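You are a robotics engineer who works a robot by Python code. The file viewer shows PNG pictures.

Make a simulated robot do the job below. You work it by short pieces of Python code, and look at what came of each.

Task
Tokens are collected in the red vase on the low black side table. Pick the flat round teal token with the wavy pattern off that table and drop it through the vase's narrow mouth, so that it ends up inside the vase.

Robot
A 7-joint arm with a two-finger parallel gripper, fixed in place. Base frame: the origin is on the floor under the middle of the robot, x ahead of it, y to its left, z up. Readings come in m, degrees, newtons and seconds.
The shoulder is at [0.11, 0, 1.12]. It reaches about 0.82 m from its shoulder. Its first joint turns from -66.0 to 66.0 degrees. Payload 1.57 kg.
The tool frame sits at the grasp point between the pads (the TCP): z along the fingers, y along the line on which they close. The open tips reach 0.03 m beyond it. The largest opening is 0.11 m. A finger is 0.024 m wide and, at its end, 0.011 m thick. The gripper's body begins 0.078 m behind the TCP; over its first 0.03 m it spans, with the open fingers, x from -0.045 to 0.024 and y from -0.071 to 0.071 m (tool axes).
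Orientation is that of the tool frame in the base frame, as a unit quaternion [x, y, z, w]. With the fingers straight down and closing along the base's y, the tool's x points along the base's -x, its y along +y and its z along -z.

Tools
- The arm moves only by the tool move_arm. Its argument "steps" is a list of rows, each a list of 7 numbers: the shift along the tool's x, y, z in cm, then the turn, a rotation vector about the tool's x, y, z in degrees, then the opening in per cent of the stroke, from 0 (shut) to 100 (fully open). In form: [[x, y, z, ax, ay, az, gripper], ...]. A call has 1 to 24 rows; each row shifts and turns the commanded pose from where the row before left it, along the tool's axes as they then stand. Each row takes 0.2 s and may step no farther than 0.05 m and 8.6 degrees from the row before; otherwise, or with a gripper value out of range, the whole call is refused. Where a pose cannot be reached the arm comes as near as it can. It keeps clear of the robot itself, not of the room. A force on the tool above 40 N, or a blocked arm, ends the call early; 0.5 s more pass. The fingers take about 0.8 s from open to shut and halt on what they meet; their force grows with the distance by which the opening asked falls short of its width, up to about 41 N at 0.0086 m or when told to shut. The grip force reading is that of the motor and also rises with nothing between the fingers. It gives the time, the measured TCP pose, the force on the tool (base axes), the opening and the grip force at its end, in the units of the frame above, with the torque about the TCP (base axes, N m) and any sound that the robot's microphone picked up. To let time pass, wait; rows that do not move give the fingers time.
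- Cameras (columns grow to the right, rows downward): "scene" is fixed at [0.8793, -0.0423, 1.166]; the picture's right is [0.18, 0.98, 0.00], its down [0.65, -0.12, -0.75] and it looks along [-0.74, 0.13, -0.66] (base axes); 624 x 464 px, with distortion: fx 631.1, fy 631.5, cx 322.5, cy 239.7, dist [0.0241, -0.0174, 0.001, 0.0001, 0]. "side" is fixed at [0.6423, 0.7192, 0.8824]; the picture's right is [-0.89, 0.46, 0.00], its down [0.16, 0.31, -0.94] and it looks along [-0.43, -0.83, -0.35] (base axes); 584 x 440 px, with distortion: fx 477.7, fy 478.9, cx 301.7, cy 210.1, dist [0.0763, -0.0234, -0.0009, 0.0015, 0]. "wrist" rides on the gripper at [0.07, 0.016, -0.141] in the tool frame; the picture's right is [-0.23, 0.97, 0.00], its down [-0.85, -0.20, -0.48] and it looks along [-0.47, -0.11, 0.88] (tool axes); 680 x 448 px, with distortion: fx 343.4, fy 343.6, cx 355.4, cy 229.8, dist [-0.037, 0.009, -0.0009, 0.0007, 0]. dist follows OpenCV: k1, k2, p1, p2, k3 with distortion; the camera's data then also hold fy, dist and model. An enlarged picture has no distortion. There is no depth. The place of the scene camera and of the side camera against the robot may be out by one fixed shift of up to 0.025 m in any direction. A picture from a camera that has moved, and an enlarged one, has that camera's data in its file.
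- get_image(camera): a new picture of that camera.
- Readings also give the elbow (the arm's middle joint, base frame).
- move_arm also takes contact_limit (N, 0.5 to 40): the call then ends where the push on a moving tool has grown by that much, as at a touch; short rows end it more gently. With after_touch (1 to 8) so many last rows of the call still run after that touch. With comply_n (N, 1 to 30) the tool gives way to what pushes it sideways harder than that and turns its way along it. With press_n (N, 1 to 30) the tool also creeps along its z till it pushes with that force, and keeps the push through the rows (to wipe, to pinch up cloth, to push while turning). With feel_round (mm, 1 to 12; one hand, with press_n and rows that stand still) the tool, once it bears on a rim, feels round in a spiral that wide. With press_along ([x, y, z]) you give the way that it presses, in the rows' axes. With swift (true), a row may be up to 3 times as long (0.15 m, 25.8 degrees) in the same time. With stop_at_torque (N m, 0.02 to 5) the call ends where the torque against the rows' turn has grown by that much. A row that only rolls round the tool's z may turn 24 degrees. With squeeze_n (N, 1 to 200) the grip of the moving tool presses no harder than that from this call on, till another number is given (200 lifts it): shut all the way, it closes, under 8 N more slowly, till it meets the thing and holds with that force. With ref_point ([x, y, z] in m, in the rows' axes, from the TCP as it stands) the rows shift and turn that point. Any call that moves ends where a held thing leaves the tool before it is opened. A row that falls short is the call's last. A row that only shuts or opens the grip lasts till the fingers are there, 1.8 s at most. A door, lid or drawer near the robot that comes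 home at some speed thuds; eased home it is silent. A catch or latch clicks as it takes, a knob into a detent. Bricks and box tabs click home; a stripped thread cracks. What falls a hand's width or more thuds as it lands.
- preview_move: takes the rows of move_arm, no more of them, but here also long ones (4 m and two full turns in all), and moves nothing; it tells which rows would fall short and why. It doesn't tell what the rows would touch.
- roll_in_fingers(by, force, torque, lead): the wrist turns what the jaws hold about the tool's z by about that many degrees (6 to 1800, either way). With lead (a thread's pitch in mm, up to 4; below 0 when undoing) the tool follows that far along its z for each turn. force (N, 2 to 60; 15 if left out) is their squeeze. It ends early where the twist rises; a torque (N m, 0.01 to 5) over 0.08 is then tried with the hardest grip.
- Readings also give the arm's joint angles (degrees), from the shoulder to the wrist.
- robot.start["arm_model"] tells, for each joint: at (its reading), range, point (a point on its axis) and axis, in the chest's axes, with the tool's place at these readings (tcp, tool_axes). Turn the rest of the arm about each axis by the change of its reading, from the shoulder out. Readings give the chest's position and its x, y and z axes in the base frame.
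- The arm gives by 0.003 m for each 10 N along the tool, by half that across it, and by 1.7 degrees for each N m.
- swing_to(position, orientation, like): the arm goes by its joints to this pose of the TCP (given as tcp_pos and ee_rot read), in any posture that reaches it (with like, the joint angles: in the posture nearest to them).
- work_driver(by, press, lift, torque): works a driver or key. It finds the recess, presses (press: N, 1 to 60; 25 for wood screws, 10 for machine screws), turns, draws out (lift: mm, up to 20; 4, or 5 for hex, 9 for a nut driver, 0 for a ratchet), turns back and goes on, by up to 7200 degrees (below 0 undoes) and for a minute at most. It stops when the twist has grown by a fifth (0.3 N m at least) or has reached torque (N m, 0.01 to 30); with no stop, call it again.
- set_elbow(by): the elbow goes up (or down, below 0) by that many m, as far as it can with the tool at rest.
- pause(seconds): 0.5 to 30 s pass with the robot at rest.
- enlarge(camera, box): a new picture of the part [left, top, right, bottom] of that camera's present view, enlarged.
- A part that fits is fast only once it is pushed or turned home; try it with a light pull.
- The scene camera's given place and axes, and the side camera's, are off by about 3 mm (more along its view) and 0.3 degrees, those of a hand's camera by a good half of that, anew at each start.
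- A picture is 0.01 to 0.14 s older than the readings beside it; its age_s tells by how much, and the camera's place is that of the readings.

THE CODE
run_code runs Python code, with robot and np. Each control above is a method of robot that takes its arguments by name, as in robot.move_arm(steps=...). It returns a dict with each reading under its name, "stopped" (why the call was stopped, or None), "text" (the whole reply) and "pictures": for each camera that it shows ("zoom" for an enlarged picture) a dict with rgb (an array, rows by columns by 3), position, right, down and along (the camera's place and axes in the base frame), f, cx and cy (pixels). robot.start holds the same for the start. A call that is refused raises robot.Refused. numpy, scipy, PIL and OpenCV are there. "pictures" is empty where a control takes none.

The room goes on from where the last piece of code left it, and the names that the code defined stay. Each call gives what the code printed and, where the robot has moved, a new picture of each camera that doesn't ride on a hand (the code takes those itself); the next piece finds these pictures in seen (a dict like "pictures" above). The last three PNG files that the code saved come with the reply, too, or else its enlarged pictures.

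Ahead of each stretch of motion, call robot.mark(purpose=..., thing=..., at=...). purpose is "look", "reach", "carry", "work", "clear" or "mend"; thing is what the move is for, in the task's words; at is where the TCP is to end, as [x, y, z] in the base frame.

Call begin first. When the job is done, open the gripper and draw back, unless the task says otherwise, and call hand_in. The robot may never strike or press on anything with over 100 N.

Request:
begin()

```text
The code runs in /workdir/runs/start0.
t: 0.0
tcp_pos: [0.3933, -0.1623, 0.8296]
ee_rot: [0.0, 1.0, 0.0, 0.0]
contact_force: [-0.2, -0.4, -0.4]
torque: [-0.01, 0.03, 0.01]
grip_width: 0.11
finger_force: 0.1
joint angles: [17.7, 52.9, -7.2, 118.4, 33.1, 10.6, -54.7]
elbow: [0.3818, -0.0915, 1.2995]
chest position: [0.1097, -0.0003, 1.1206]
chest axes: [[1.0, 0.0, 0.0], [0.0, 1.0, 0.0], [0.0, 0.0, 1.0]]
at 0 s; pictures: scene, side
```

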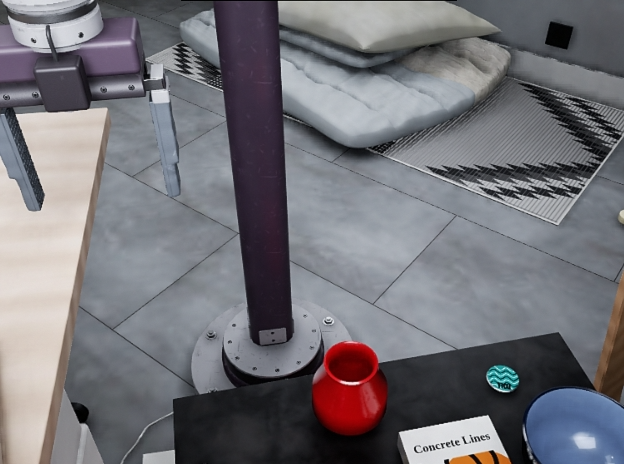

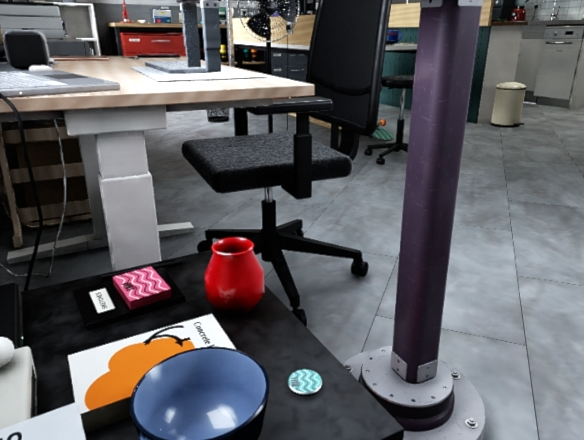

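```python
print(robot.start.keys())
print(robot.start['arm_model'])
for k,p in robot.start['pictures'].items():
    print(k,{a:b for a,b in p.items() if a!='rgb'})
from PIL import Image
z1=robot.enlarge(camera='scene',box=[465,350,545,410])['pictures']['zoom']
z2=robot.enlarge(camera='side',box=[266,352,346,412])['pictures']['zoom']
w=robot.get_image(camera='wrist')['pictures']['wrist']
Image.fromarray(z1['rgb']).save('z1.png');Image.fromarray(z2['rgb']).save('z2.png');Image.fromarray(w['rgb']).save('w.png')
for p in (z1,z2,w): print({a:b for a,b in p.items() if a!='rgb'},p['rgb'].shape)
```

```text
dict_keys(['stopped', 'text', 't', 'tcp_pos', 'ee_rot', 'contact_force', 'torque', 'grip_width', 'finger_force', 'joint angles', 'elbow', 'chest position', 'chest axes', 'pictures', 'arm_model'])
{'at': [17.69, 52.85, -7.24, 118.42, 33.1, 10.62, -54.73], 'range': [[-64.0, 64.0], [-84.0, 118.0], [-147.0, 147.0], [2.0, 147.0], [-164.0, 164.0], [-115.0, 115.0], [-172.0, 172.0]], 'point': [[0.0, 0.0, -0.114], [0.0, 0.0, 0.0], [0.0766, -0.0244, 0.0609], [0.2698, -0.0896, 0.1818], [0.3029, -0.1109, 0.1094], [0.2827, -0.1627, -0.0534], [0.2828, -0.1627, -0.1174]], 'axis': [[0.0, 0.0, -1.0], [0.3039, 0.9527, 0.0], [0.7594, -0.2422, 0.6039], [0.374, 0.922, -0.1005], [0.1067, -0.1504, -0.9828], [0.8164, 0.5775, 0.0003], [0.0003, 0.0, -1.0]], 'slides': [False, False, False, False, False, False, False], 'tcp': [0.2828, -0.1626, -0.2904], 'tool_axes': [[-1.0, -0.0001, -0.0003], [-0.0001, 1.0, 0.0], [0.0003, 0.0, -1.0]]}
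scene {'position': array([ 0.8793, -0.0423,  1.166 ]), 'right': array([0.1757, 0.9845, 0.    ]), 'down': array([ 0.6497, -0.1159, -0.7513]), 'along': array([-0.7396,  0.132 , -0.6599]), 'f': 631.1, 'cx': 322.5, 'cy': 239.7, 'fy': 631.5, 'dist': array([ 0.0241, -0.0174,  0.001 ,  0.0001,  0.    ]), 'model': 'radial', 'age_s': 0.059}
wrist {'position': array([ 0.3229, -0.1466,  0.9702]), 'right': array([ 2.279e-01,  9.737e-01, -5.000e-04]), 'down': array([ 0.8552, -0.1999,  0.4783]), 'along': array([ 0.4656, -0.1095, -0.8782]), 'f': 343.4, 'cx': 355.4, 'cy': 229.8, 'fy': 343.6, 'dist': array([-0.037 ,  0.009 , -0.0009,  0.0007,  0.    ]), 'model': 'radial', 'age_s': 0.041}
side {'position': array([0.6423, 0.7192, 0.8824]), 'right': array([-0.8885,  0.4588,  0.    ]), 'down': array([ 0.1617,  0.3132, -0.9358]), 'along': array([-0.4293, -0.8315, -0.3525]), 'f': 477.7, 'cx': 301.7, 'cy': 210.1, 'fy': 478.9, 'dist': array([ 0.0763, -0.0234, -0.0009,  0.0015,  0.    ]), 'model': 'radial', 'age_s': 0.046}
{'position': array([ 0.8793, -0.0423,  1.166 ]), 'right': array([0.1757, 0.9845, 0.    ]), 'down': array([ 0.6497, -0.1159, -0.7513]), 'along': array([-0.7396,  0.132 , -0.6599]), 'f': 4837.8, 'cx': -1081.9, 'cy': -841.3, 'age_s': 0.059} (458, 624, 3)
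{'position': array([0.6423, 0.7192, 0.8824]), 'right': array([-0.8885,  0.4588,  0.    ]), 'down': array([ 0.1617,  0.3132, -0.9358]), 'along': array([-0.4293, -0.8315, -0.3525]), 'f': 3510.8, 'cx': 260.9, 'cy': -1027.0, 'age_s': 0.046} (443, 584, 3)
{'position': array([ 0.3229, -0.1466,  0.9702]), 'right': array([ 2.279e-01,  9.737e-01, -5.000e-04]), 'down': array([ 0.8552, -0.1999,  0.4783]), 'along': array([ 0.4656, -0.1095, -0.8782]), 'f': 343.4, 'cx': 355.4, 'cy': 229.8, 'fy': 343.6, 'dist': array([-0.037 ,  0.009 , -0.0009,  0.0007,  0.    ]), 'model': 'radial', 'age_s': 0.041} (448, 680, 3)
at 0 s; pictures: z1.png, z2.png, w.png
```

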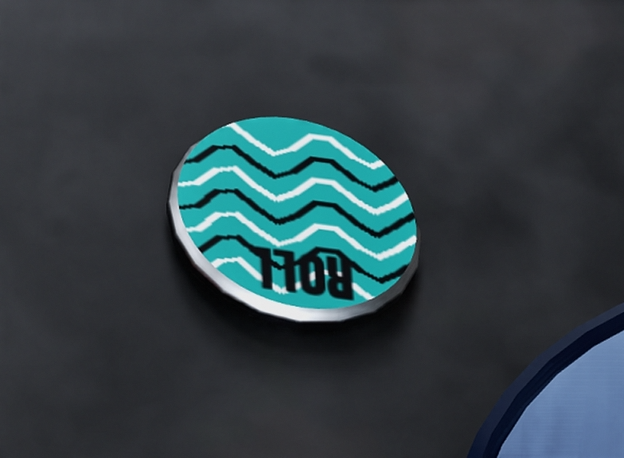

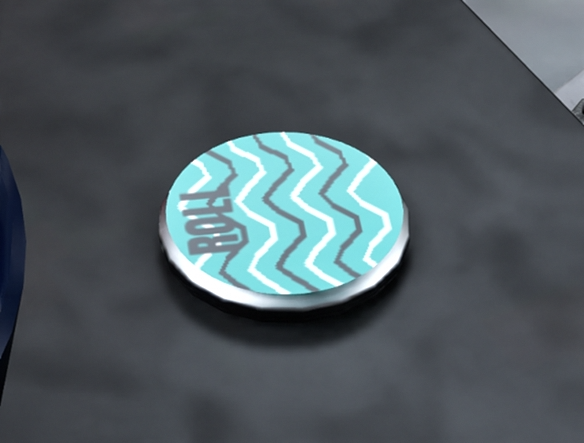

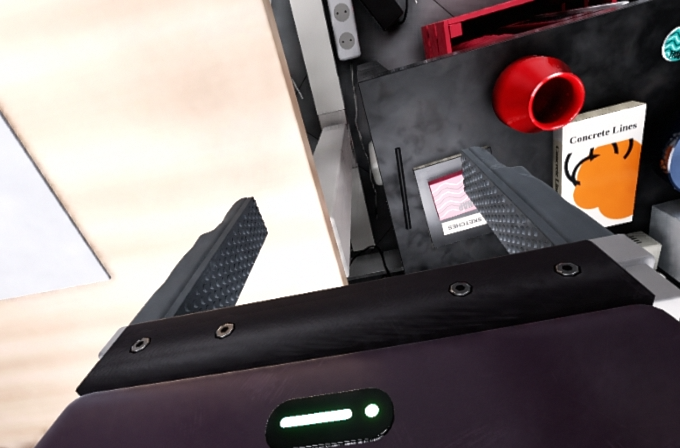

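```python
v1=robot.enlarge(camera='scene',box=[280,330,420,440])['pictures']['zoom']
v2=robot.enlarge(camera='side',box=[170,225,300,320])['pictures']['zoom']
v3=robot.enlarge(camera='wrist',box=[470,40,620,145])['pictures']['zoom']
for n,p in zip(('v1','v2','v3'),(v1,v2,v3)):
    Image.fromarray(p['rgb']).save(n+'.png'); print({a:b for a,b in p.items() if a!='rgb'},p['rgb'].shape)
```

```text
{'position': array([ 0.8793, -0.0423,  1.166 ]), 'right': array([0.1757, 0.9845, 0.    ]), 'down': array([ 0.6497, -0.1159, -0.7513]), 'along': array([-0.7396,  0.132 , -0.6599]), 'f': 2644.4, 'cx': 196.9, 'cy': -377.6, 'age_s': 0.059} (458, 624, 3)
{'position': array([0.6423, 0.7192, 0.8824]), 'right': array([-0.8885,  0.4588,  0.    ]), 'down': array([ 0.1617,  0.3132, -0.9358]), 'along': array([-0.4293, -0.8315, -0.3525]), 'f': 2156.4, 'cx': 591.8, 'cy': -58.7, 'age_s': 0.046} (443, 584, 3)
{'position': array([ 0.3229, -0.1466,  0.9702]), 'right': array([ 2.279e-01,  9.737e-01, -5.000e-04]), 'down': array([ 0.8552, -0.1999,  0.4783]), 'along': array([ 0.4656, -0.1095, -0.8782]), 'f': 1413.5, 'cx': -455.2, 'cy': 799.3, 'age_s': 0.041} (449, 680, 3)
at 0 s; pictures: v1.png, v2.png, v3.png
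```

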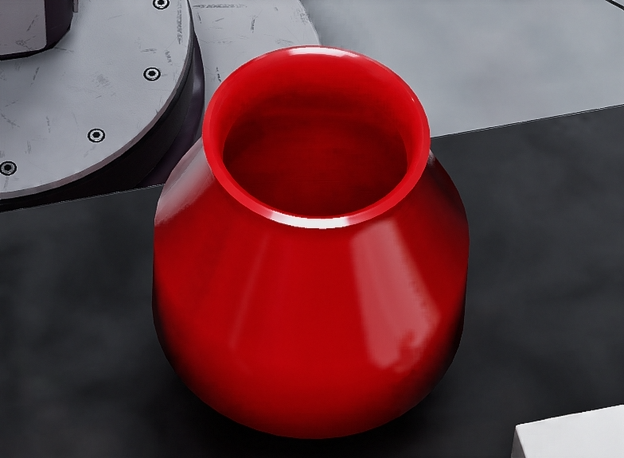

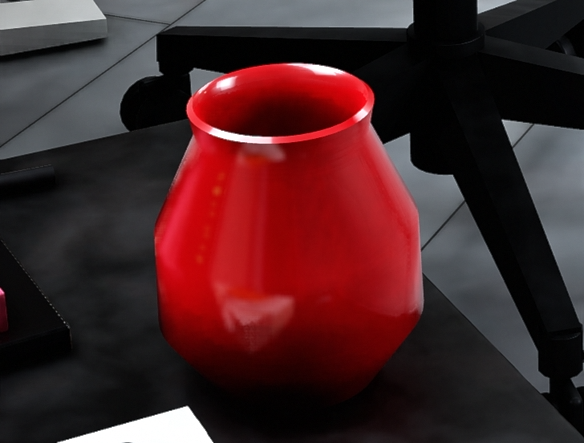

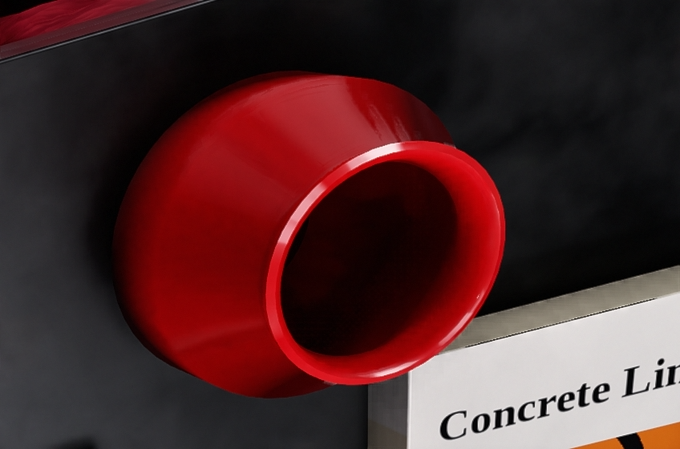

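```python
import cv2
from scipy.optimize import least_squares
from scipy.spatial.transform import Rotation as R
def ray(p,u,v):
    if 'dist' in p:
        K=np.array([[p['f'],0,p['cx']],[0,p['fy'],p['cy']],[0,0,1]])
        x,y=cv2.undistortPoints(np.array([[[u,v]]],float),K,p['dist'])[0,0]
    else:
        x=(u-p['cx'])/p['f'];y=(v-p['cy'])/p['f']
    d=p['right']*x+p['down']*y+p['along'];return d/np.linalg.norm(d)
def proj(p,X):
    X=np.atleast_2d(X)-p['position']
    c=np.stack([X@p['right'],X@p['down'],X@p['along']],1)
    if 'dist' in p:
        K=np.array([[p['f'],0,p['cx']],[0,p['fy'],p['cy']],[0,0,1]])
        return cv2.projectPoints(c,np.zeros(3),np.zeros(3),K,p['dist'])[0][:,0]
    return c[:,:2]/c[:,2:]*p['f']+[p['cx'],p['cy']]
def tri(obs):
    A=np.zeros((3,3));b=np.zeros(3)
    for p,u,v in obs:
        d=ray(p,u,v);M=np.eye(3)-np.outer(d,d);A+=M;b+=M@p['position']
    X=np.linalg.solve(A,b)
    return X,[round(float(np.linalg.norm(np.cross(X-p['position'],ray(p,u,v)))),4) for p,u,v in obs]
def onz(p,u,v,z):
    d=ray(p,u,v);return p['position']+d*(z-p['position'][2])/d[2]
print('token',tri([(z1,296,212),(z2,285,213)]))
print('vase',tri([(v1,316,137),(v2,281,102)]))
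print('vase 3',tri([(v1,316,137),(v2,281,102),(v3,385,262)]))
print('vase 13',tri([(v1,316,137),(v3,385,262)]))
print('vase 23',tri([(v2,281,102),(v3,385,262)]))
X=tri([(z1,296,212),(z2,285,213)])[0]
print('tok d',np.linalg.norm(X-z1['position']), np.linalg.norm(onz(z2,159,230,X[2]-.002)-onz(z2,410,230,X[2]-.002)))
X=tri([(v1,316,137),(v2,281,102)])[0]
print('rim d',np.linalg.norm(onz(v1,203,137,X[2])-onz(v1,430,137,X[2])), 'neck',np.linalg.norm(onz(v1,223,160,X[2]-.01)-onz(v1,408,160,X[2]-.01)))
t3=robot.enlarge(camera='wrist',box=[590,10,680,75])['pictures']['zoom'];Image.fromarray(t3['rgb']).save('t3.png')
s=robot.enlarge(camera='side',box=[0,200,420,440])['pictures']['zoom'];Image.fromarray(s['rgb']).save('s.png')
s2=robot.enlarge(camera='scene',box=[400,270,624,464])['pictures']['zoom'];Image.fromarray(s2['rgb']).save('s2.png')
```

```text
token (array([0.41442698, 0.28549995, 0.46915317]), [0.0009, 0.0009])
vase (array([0.42923091, 0.07174336, 0.56887182]), [0.0014, 0.0014])
vase 3 (array([0.42802283, 0.06720644, 0.56556563]), [0.005, 0.0024, 0.0051])
vase 13 (array([0.42833304, 0.0684728 , 0.56182885]), [0.0047, 0.0047])
vase 23 (array([0.42667771, 0.06206685, 0.56542268]), [0.0017, 0.0017])
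tok d 0.8995305652828574 0.04317706701418804
rim d 0.063591611542666 neck 0.0522699627014655
at 0 s; pictures: t3.png, s.png, s2.png
```

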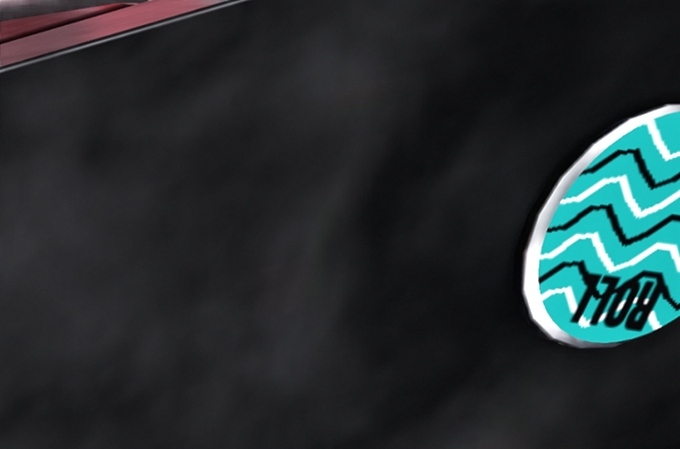

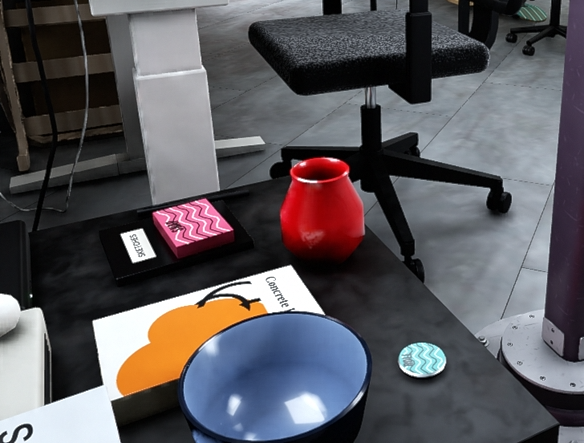

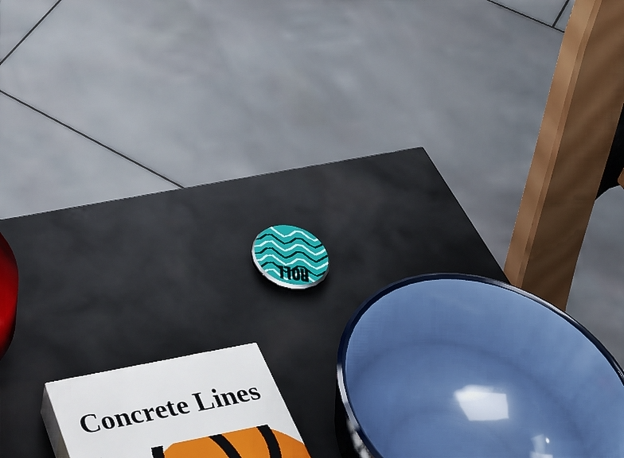

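```python
b1=robot.enlarge(camera='scene',box=[390,385,500,464])['pictures']['zoom']
b2=robot.enlarge(camera='side',box=[50,260,250,410])['pictures']['zoom']
b3=robot.enlarge(camera='wrist',box=[410,70,670,245])['pictures']['zoom']
for n,p in zip(('b1','b2','b3'),(b1,b2,b3)):
    Image.fromarray(p['rgb']).resize((p['rgb'].shape[1]*2,p['rgb'].shape[0]*2),Image.LANCZOS).save(n+'.png')
def cur_from(r): return np.array(r['tcp_pos']),R.from_quat(r['ee_rot'])
P0,R0=cur_from(robot.start)
for tgt in ([0.412,0.275,0.56],[0.412,0.275,0.485]):
    d=R0.inv().apply(np.array(tgt)-P0)*100
    print(robot.preview_move(steps=[[*d,0,0,0,60]])['text'])
```

```text
every row is in reach
every row is in reach
at 0 s; pictures: scene, side, b1.png, b2.png, b3.png
```

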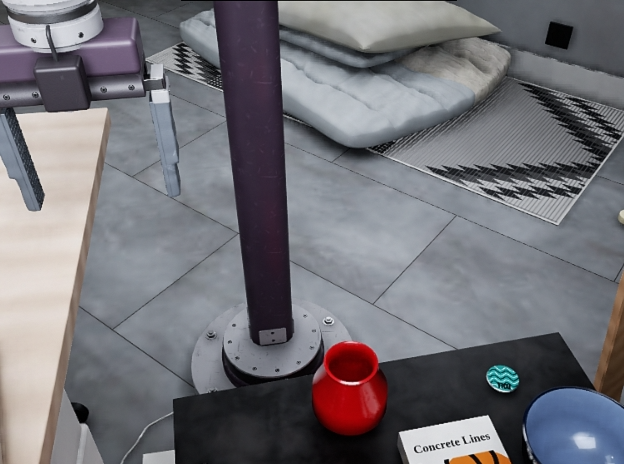

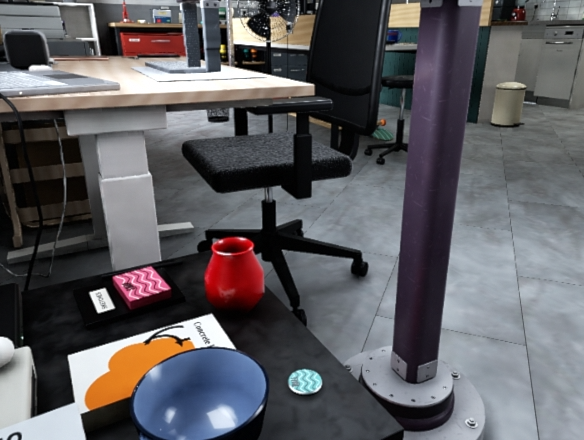

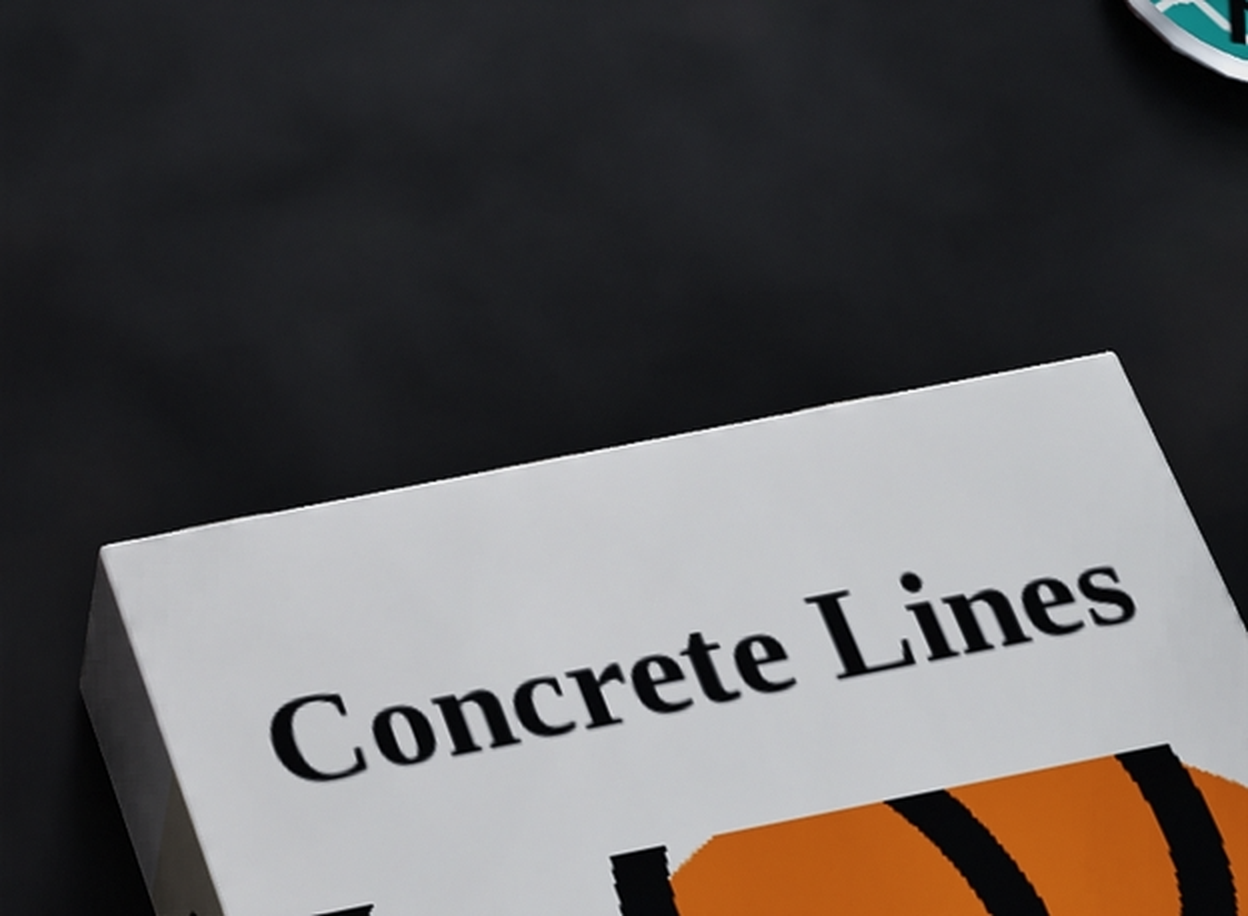

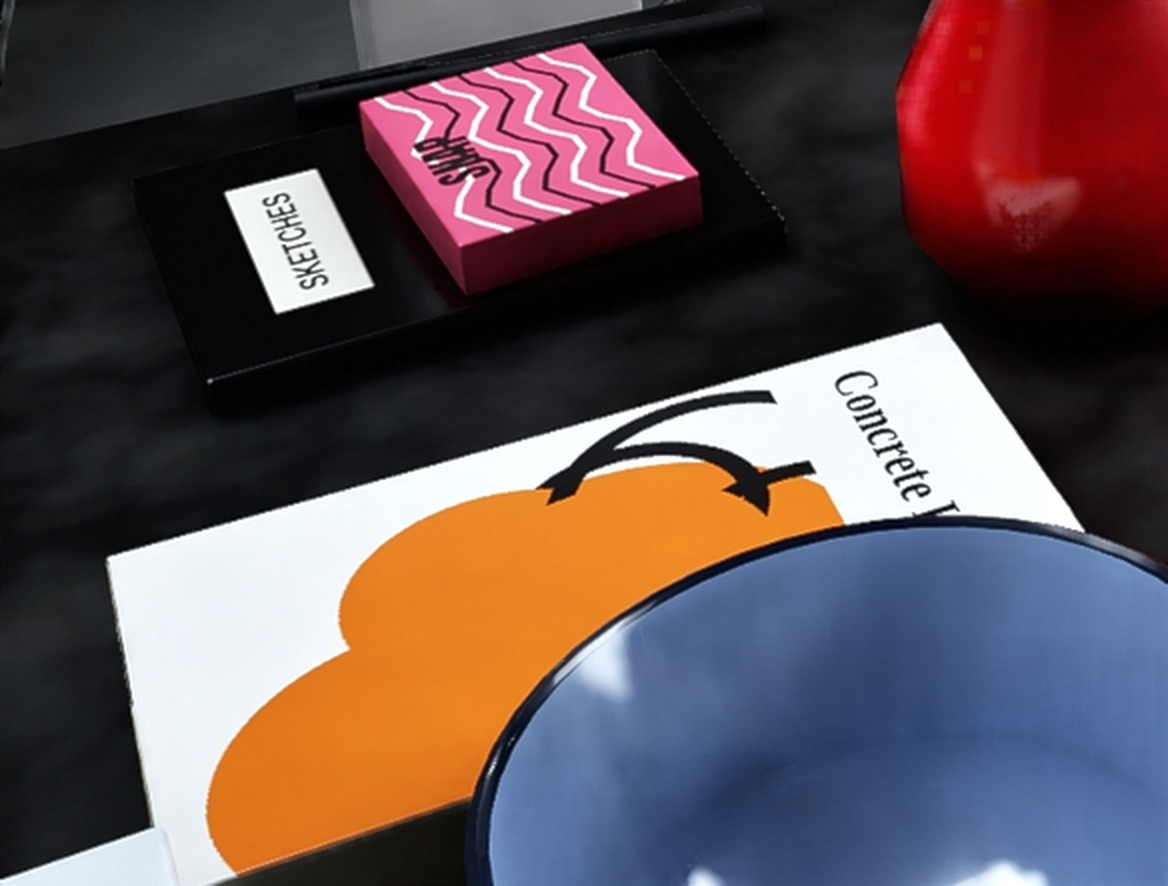

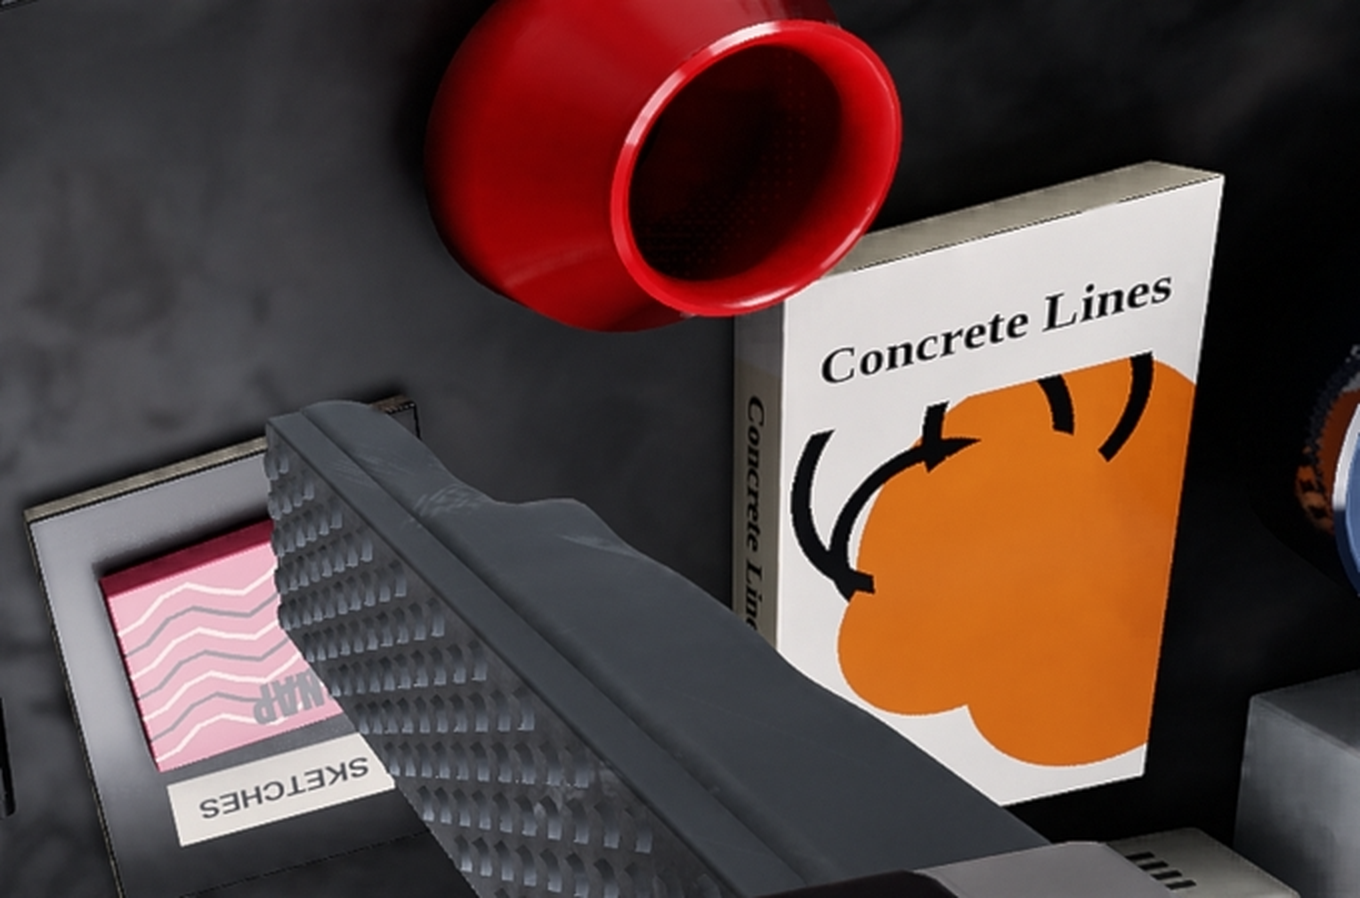

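```python
def h(u,v): return ((u+.5)/2-.5,(v+.5)/2-.5)
feats={
'bc':[('scene',b1,*h(1114,351)),('wrist',b3,*h(1223,177))],
'bc2':[('scene',b1,*h(101,547)),('side',b2,*h(940,323))],
'i':[('scene',b1,*h(911,582)),('wrist',b3,*h(1085,291))],
's1':[('scene',b1,*h(666,847)),('side',b2,*h(816,473)),('wrist',b3,*h(948,402))],
's2':[('scene',b1,*h(611,857)),('side',b2,*h(809,461)),('wrist',b3,*h(928,406))],
'cusp':[('side',b2,*h(350,650)),('wrist',b3,*h(968,705))],
'p1':[('side',b2,*h(583,43)),('wrist',b3,*h(104,594))],
'p2':[('side',b2,*h(360,101)),('wrist',b3,*h(160,771))],
'l1':[('side',b2,*h(224,191)),('wrist',b3,*h(181,845))],
'l2':[('side',b2,*h(317,169)),('wrist',b3,*h(168,787))],
'vase':[('scene',v1,316,137),('side',v2,281,102),('wrist',v3,385,262)],
'tok':[('scene',z1,296,212),('side',z2,285,213)],
}
def adj(p,dp,dr):
    q=dict(p);Rm=R.from_rotvec(dr)
    q['position']=p['position']+dp
    for k in('right','down','along'): q[k]=Rm.apply(p[k])
    return q
def cams(x):
    return {'scene':(x[0:3]+x[3:6],x[6:9]),'side':(x[0:3]+x[9:12],x[12:15]),'wrist':(x[15:18],x[18:21])}
sig=np.array([.015]*3+[.003]*3+[.005]*3+[.003]*3+[.005]*3+[.0015]*3+[.0025]*3)
def bundle(feats):
    names=list(feats)
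    X0=np.concatenate([tri([o[1:] for o in feats[n]])[0] for n in names])
    def res(x):
        c=cams(x);r=list(x[:21]/sig)
        for i,n in enumerate(names):
            for cam,p,u,v in feats[n]:
                r+=list((proj(adj(p,*c[cam]),x[21+3*i:24+3*i])[0]-[u,v])/p['f']/0.0007)
        return np.array(r)
    s=least_squares(res,np.r_[np.zeros(21),X0],x_scale=.001)
    cov=np.linalg.inv(s.jac.T@s.jac);sd=np.sqrt(np.diag(cov))
    print('cost',s.cost,np.round(s.x[:21].reshape(-1,3),4))
    for i,n in enumerate(names): print(n,np.round(s.x[21+3*i:24+3*i],4),np.round(sd[21+3*i:24+3*i],4))
    print(np.round(s.fun[21:],1))
    return cams(s.x)
C=bundle(feats)
sc=adj(seen['scene'] if 'seen' in globals() else robot.start['pictures']['scene'],*C['scene']);sd_=adj(robot.start['pictures']['side'],*C['side'])
print('table corner',tri([(sc,558,333),(sd_,403,428)]))
print('desk corner',tri([(sc,109,109),(sd_,314,84)]))
for z in (0.52,0.53,0.54,0.55):
    print(z,'bowl scene',[np.round(onz(sc,u,v,z)[:2],3) for u,v in((523,425),(570,387),(540,394),(535,460))],'side',[np.round(onz(sd_,u,v,z)[:2],3) for u,v in((269,385),(205,347),(130,402),(195,440))])
```

```text
cost 5.117199108134458 [[ 0.0021 -0.0036 -0.0118]
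 [-0.0001  0.0001  0.0005]
 [-0.0038  0.0004 -0.0029]
 [ 0.0002 -0.0002 -0.001 ]
 [ 0.0012 -0.0036 -0.001 ]
 [-0.      0.      0.0001]
 [ 0.0013  0.0008  0.0011]]
bc [0.4816 0.231  0.4783] [0.0023 0.0031 0.0039]
bc2 [0.4848 0.1169 0.4779] [0.0023 0.0027 0.0039]
i [0.5049 0.1987 0.4786] [0.0024 0.003  0.0039]
s1 [0.5289 0.1643 0.4787] [0.0024 0.0028 0.0038]
s2 [0.5289 0.1588 0.4785] [0.0024 0.0028 0.0039]
cusp [0.6309 0.18   0.479 ] [0.0029 0.0029 0.0038]
p1 [ 0.5332 -0.0798  0.4767] [0.0024 0.002  0.0042]
p2 [ 0.5971 -0.0701  0.478 ] [0.0027 0.002  0.0041]
l1 [ 0.6359 -0.0639  0.4623] [0.0029 0.0021 0.0042]
l2 [ 0.612  -0.0657  0.4624] [0.0028 0.0021 0.0042]
vase [0.4306 0.0678 0.5548] [0.002  0.0024 0.0036]
tok [0.4167 0.2815 0.4546] [0.0023 0.0032 0.0042]
[-0.   0.   0.  -0.   0.   0.2  0.1 -0.1 -1.1  0.9  0.7 -0.2  0.1 -0.1
 -0.2 -0.  -0.1 -0.2  0.7 -0.1  0.1 -0.2 -0.4 -0.  -0.  -0.   0.  -0.
  0.   0.  -0.   0.   0.2  0.1 -0.   0.2  0.6  0.3 -0.   0.5 -1.  -0.4
  0.1 -0.8  0.2 -0.9  0.3  0.5 -0.2  0.4 -0.  -0.1 -0.1  0.1]
table corner (array([0.35240839, 0.3928793 , 0.44912825]), [0.0007, 0.0007])
desk corner (array([ 0.15095322, -0.18313042,  0.76004498]), [0.0006, 0.0006])
0.52 bowl scene [array([0.526, 0.248]), array([0.487, 0.325]), array([0.49 , 0.285]), array([0.568, 0.243])] side [array([0.489, 0.338]), array([0.53 , 0.245]), array([0.621, 0.295]), array([0.576, 0.371])]
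0.53 bowl scene [array([0.531, 0.243]), array([0.493, 0.319]), array([0.496, 0.28 ]), array([0.573, 0.238])] side [array([0.494, 0.349]), array([0.533, 0.258]), array([0.621, 0.307]), array([0.578, 0.381])]
0.54 bowl scene [array([0.537, 0.239]), array([0.499, 0.313]), array([0.502, 0.275]), array([0.578, 0.234])] side [array([0.498, 0.36 ]), array([0.537, 0.272]), array([0.622, 0.319]), array([0.58 , 0.391])]
0.55 bowl scene [array([0.542, 0.234]), array([0.506, 0.307]), array([0.508, 0.269]), array([0.583, 0.229])] side [array([0.502, 0.37 ]), array([0.54 , 0.285]), array([0.623, 0.331]), array([0.582, 0.401])]
at 0 s; pictures: none, as the robot has not moved
```

```python
Rd=R.from_quat([0,1,0,0])
cmd=np.array(robot.start['tcp_pos'],float); gcmd=100.
def bez(pts,n):
    pts=np.array(pts,float);t=np.linspace(0,1,400)[:,None]
    from math import comb
    m=len(pts)-1
    B=sum(comb(m,i)*t**i*(1-t)**(m-i)*pts[i] for i in range(m+1))
    s=np.r_[0,np.cumsum(np.linalg.norm(np.diff(B,axis=0),axis=1))]
    k=np.arange(n)+.5; ramp=max(1,n/4)
    v=np.minimum(1,np.minimum(k,n-k)/ramp); q=np.cumsum(v)/v.sum()*s[-1]
    return np.stack([np.interp(q,s,B[:,j]) for j in range(3)],1)
def rows(path,g):
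    p=np.vstack([cmd,path]);d=Rd.inv().apply(np.diff(p,axis=0))*100
    gs=np.linspace(gcmd,g,len(path)+1)[1:]
    return [[*map(float,a),0,0,0,float(b)] for a,b in zip(d,gs)]
def go(path,g=None,**kw):
    global cmd,gcmd
    g=gcmd if g is None else g
    r=robot.move_arm(steps=rows(path,g),**kw);cmd=np.array(path[-1]);gcmd=g
    print(r['text']);return r
tgt=[0.4167,0.2815,0.525]
path=bez([cmd,[0.405,0.12,0.84],[0.4167,0.2815,0.74],tgt],19)
print(np.round(path,3),np.max(np.linalg.norm(np.diff(path,axis=0),axis=1)))
pv=robot.preview_move(steps=rows(path,62));print(pv['text'])
if 'every row is in reach' in pv['text']:
    robot.mark(purpose='reach',thing='teal token',at=[0.4167,0.2815,0.48])
    r=go(path,62)
    w1=robot.get_image(camera='wrist')['pictures']['wrist'];Image.fromarray(w1['rgb']).save('w.png')
```

```text
[[ 0.393 -0.158  0.83 ]
 [ 0.394 -0.144  0.83 ]
 [ 0.395 -0.121  0.83 ]
 [ 0.396 -0.09   0.83 ]
 [ 0.398 -0.049  0.827]
 [ 0.4   -0.006  0.822]
 [ 0.402  0.036  0.814]
 [ 0.405  0.078  0.803]
 [ 0.407  0.118  0.788]
 [ 0.409  0.156  0.768]
 [ 0.411  0.191  0.742]
 [ 0.413  0.222  0.712]
 [ 0.414  0.246  0.676]
 [ 0.415  0.264  0.637]
 [ 0.416  0.275  0.597]
 [ 0.417  0.279  0.566]
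 [ 0.417  0.281  0.543]
 [ 0.417  0.281  0.53 ]
 [ 0.417  0.282  0.525]] 0.04318814792129499
every row is in reach
t: 4.3
tcp_pos: [0.4139, 0.2812, 0.5258]
ee_rot: [-0.003, 1.0, -0.003, -0.001]
contact_force: [0.5, 0.4, 0.3]
torque: [-0.04, 0.02, 0.01]
grip_width: 0.0688
finger_force: 0.1
joint angles: [-56.9, 113.0, -20.3, 43.1, 41.0, 29.2, 27.6]
elbow: [0.2819, 0.248, 0.9628]
joints allow a turn about the tool's z of: [150.0, -270.0]
chest position: [0.1097, -0.0003, 1.1206]
chest axes: [[1.0, 0.0, 0.0], [0.0, 1.0, 0.0], [0.0, 0.0, 1.0]]
at 4 s; pictures: scene, side, w.png
```

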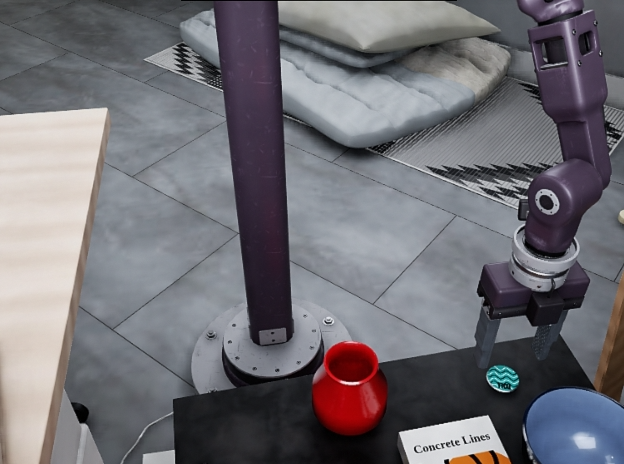

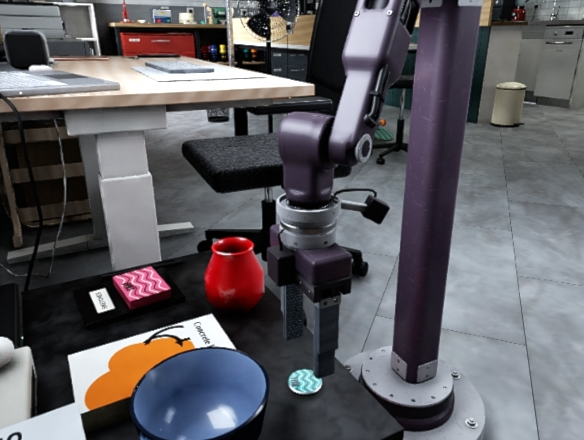

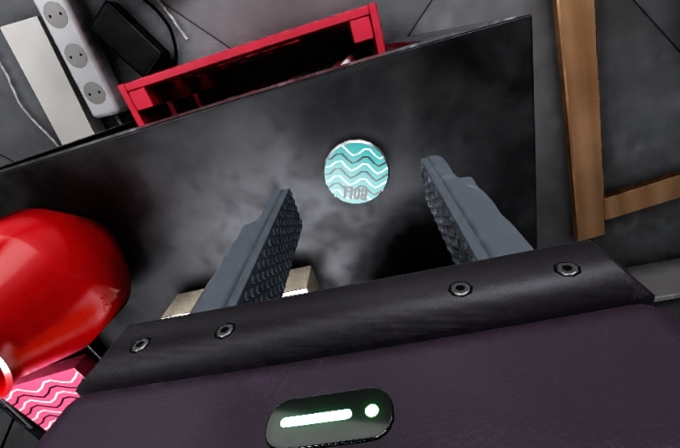

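```python
def zoom(cam,box,name,k=2):
    rr=robot.enlarge(camera=cam,box=box);p=rr['pictures']['zoom']
    Image.fromarray(p['rgb']).resize((p['rgb'].shape[1]*k,p['rgb'].shape[0]*k),Image.LANCZOS).save(name+'.png');return p
g1=zoom('scene',[455,315,570,400],'g1');g2=zoom('side',[245,310,365,400],'g2');g3=zoom('wrist',[265,115,455,240],'g3')
print(robot.get_image(camera='wrist')['text'])
print({a:b for a,b in g3.items() if a!='rgb'})
```

```text
taken
{'position': array([0.3457, 0.2998, 0.6667]), 'right': array([ 0.2247,  0.9745, -0.0043]), 'down': array([ 0.8561, -0.1953,  0.4785]), 'along': array([ 0.4653, -0.1112, -0.8781]), 'f': 1221.8, 'cx': 323.6, 'cy': 411.4, 'age_s': 0.023}
at 4 s; pictures: g1.png, g2.png, g3.png
```

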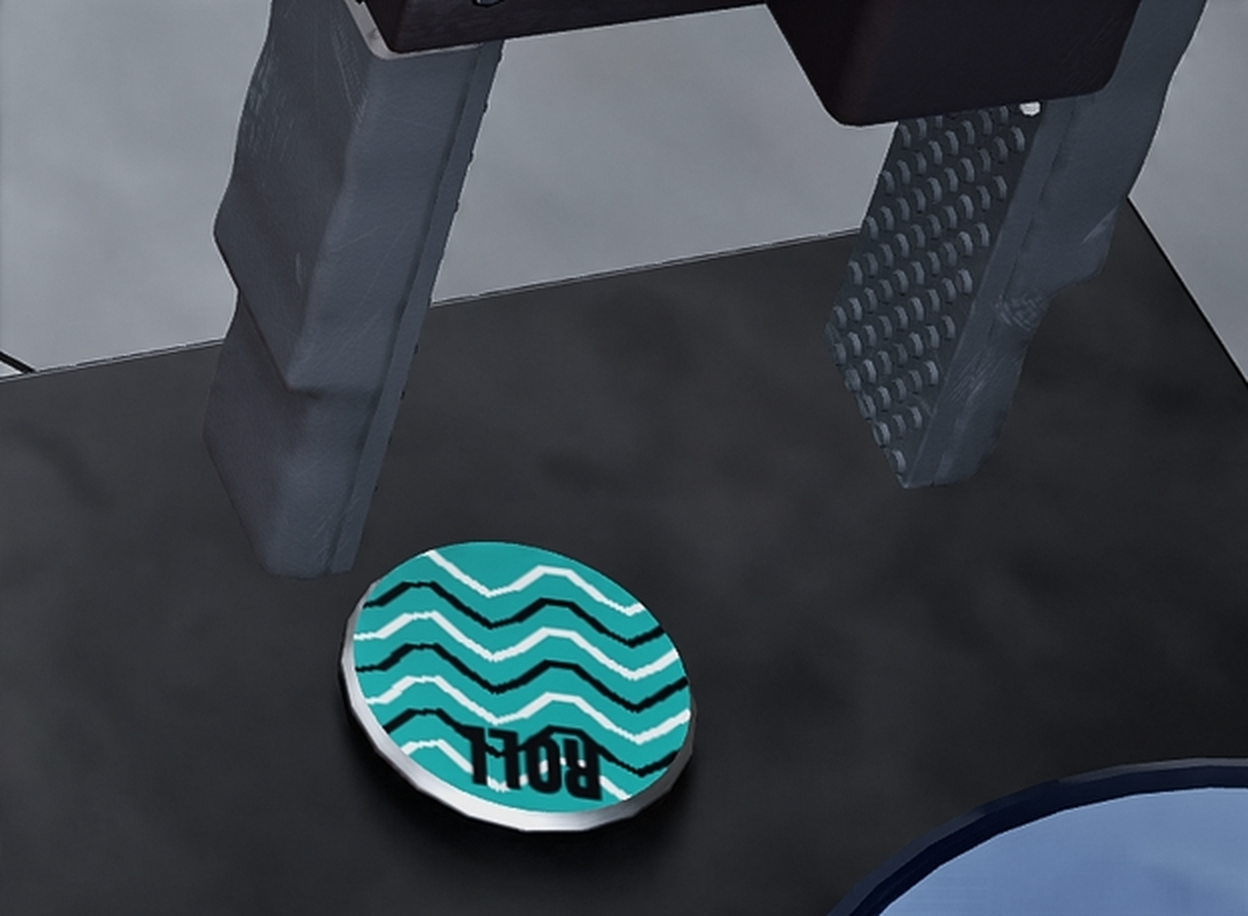

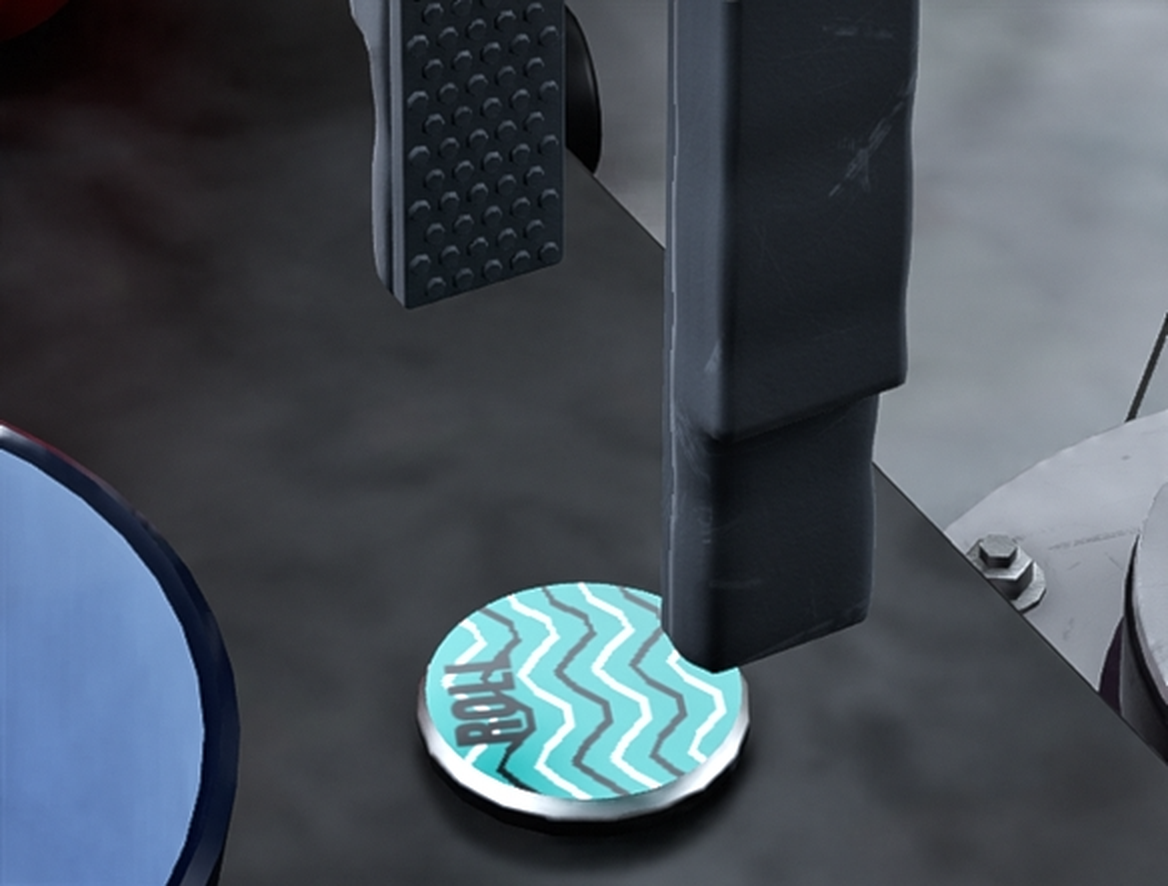

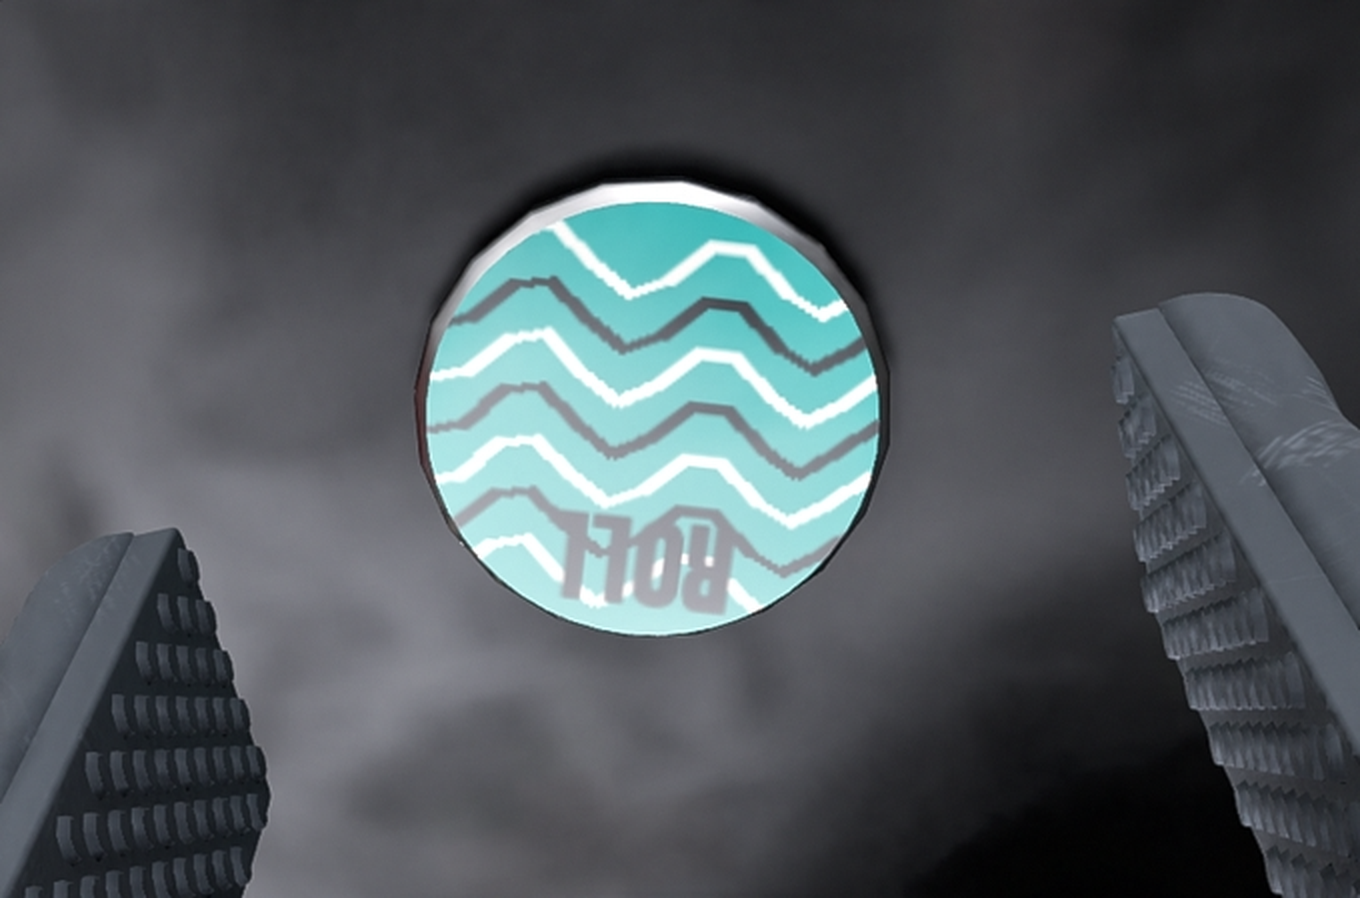

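```python
feats['tok']=[('scene',g1,*h(522,677)),('side',z2,285,213),('wrist',g3,*h(653,418))]
feats['tc']=[('scene',robot.start['pictures']['scene'],558,333),('side',robot.start['pictures']['side'],403,428),('wrist',w1,531,14)]
feats['f-+']=[('scene',g1,*h(350,571)),('side',g2,*h(408,309))]
feats['f--']=[('wrist',g3,*h(177,528)),('side',g2,*h(563,263))]
feats['f++']=[('scene',g1,*h(904,488)),('side',g2,*h(664,632))]
feats['f+-']=[('scene',g1,*h(825,335)),('wrist',g3,*h(1114,317))]
C=bundle(feats)
P,Rr=cur_from(r)
for sy in(-1,1):
    for sx in (1,-1): print(sy,sx,np.round(P+Rr.apply([-sx*.012,sy*.0344,.03]),4))
A=lambda p,c: adj(p,*C[c])
X=tri([(A(o[1],o[0]),*o[2:]) for o in feats['tok']])[0]
print('face dia',np.linalg.norm(onz(A(g3,'wrist'),*h(427,418),X[2])-onz(A(g3,'wrist'),*h(880,418),X[2])),'outer',np.linalg.norm(onz(A(g3,'wrist'),*h(415,405),X[2]-.002)-onz(A(g3,'wrist'),*h(890,405),X[2]-.002)))
q=robot.enlarge(camera='side',box=[281,366,331,404])['pictures']['zoom']
im=(255*(q['rgb']/255.)**.45).astype(np.uint8);im=cv2.resize(im,None,fx=2,fy=2,interpolation=cv2.INTER_CUBIC)
qa=A(q,'side');dv=qa['position']-X;dv[2]=0;dv/=np.linalg.norm(dv)
for dz in range(0,14,2):
    u=(proj(qa,X+dv*.022-[0,0,dz/1000])[0]+.5)*2
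    cv2.circle(im,tuple(map(int,u)),2,(255,0,0),-1);cv2.putText(im,str(dz),(int(u[0])+8,int(u[1])+4),0,.4,(255,255,0))
Image.fromarray(im).save('q.png')
```

```text
cost 9.079867651197821 [[ 0.0054 -0.0026 -0.0086]
 [ 0.0008 -0.0012  0.0006]
 [-0.0017  0.0029 -0.0016]
 [-0.0006  0.0011 -0.001 ]
 [ 0.0032 -0.001  -0.0022]
 [-0.0001  0.      0.0001]
 [ 0.0046 -0.0004  0.0015]]
bc [0.482  0.2327 0.4799] [0.0019 0.0018 0.0019]
bc2 [0.4851 0.1183 0.4792] [0.0018 0.0018 0.0019]
i [0.5054 0.2004 0.48  ] [0.0019 0.0017 0.0019]
s1 [0.5294 0.166  0.48  ] [0.0019 0.0017 0.0018]
s2 [0.5294 0.1605 0.4798] [0.0019 0.0017 0.0018]
cusp [0.6316 0.1819 0.4803] [0.002  0.0018 0.0019]
p1 [ 0.5335 -0.0782  0.4779] [0.0019 0.0018 0.0021]
p2 [ 0.5975 -0.0684  0.479 ] [0.002  0.0018 0.002 ]
l1 [ 0.6363 -0.0621  0.4632] [0.0021 0.0018 0.0021]
l2 [ 0.6124 -0.064   0.4634] [0.002  0.0018 0.0021]
vase [0.4308 0.0689 0.5563] [0.0017 0.0017 0.0018]
tok [0.4168 0.284  0.4566] [0.0016 0.0016 0.0019]
tc [0.3519 0.3955 0.4516] [0.0016 0.0016 0.0019]
f-+ [0.4257 0.2504 0.4972] [0.0017 0.0017 0.0018]
f-- [0.4033 0.251  0.4976] [0.0016 0.0016 0.0019]
f++ [0.4258 0.321  0.4968] [0.0017 0.0016 0.0018]
f+- [0.4027 0.3206 0.4983] [0.0016 0.0015 0.0019]
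[-0.4  0.4  0.3 -0.1  0.   0.1  0.1 -0.1 -1.3  1.1  0.8 -0.2  0.1 -0.1
 -0.3  0.  -0.  -0.1  0.7 -0.2  0.  -0.2 -0.4 -0.   0.1  0.  -0.   0.1
 -0.  -0.   0.  -0.   0.3  0.1 -0.   0.2  0.6  0.3 -0.   0.5 -0.9 -0.4
  0.1 -0.8  0.3 -0.8  0.1  0.4 -0.2  0.3  0.6  0.1  0.3  0.1 -0.2  0.1
  0.1 -1.2  0.   0.4 -0.1  0.1  0.   0.2  0.1 -0.1  0.1 -0.2 -0.7 -0.4
  0.1  0.4  0.2 -0.2 -0.3  0.   0.1  0. ]
-1 1 [0.426  0.2467 0.496 ]
-1 -1 [0.402  0.2465 0.496 ]
1 1 [0.4256 0.3155 0.4956]
1 -1 [0.4016 0.3153 0.4956]
face dia 0.04069448368803081 outer 0.04296271661922368
at 4 s; pictures: q.png
```

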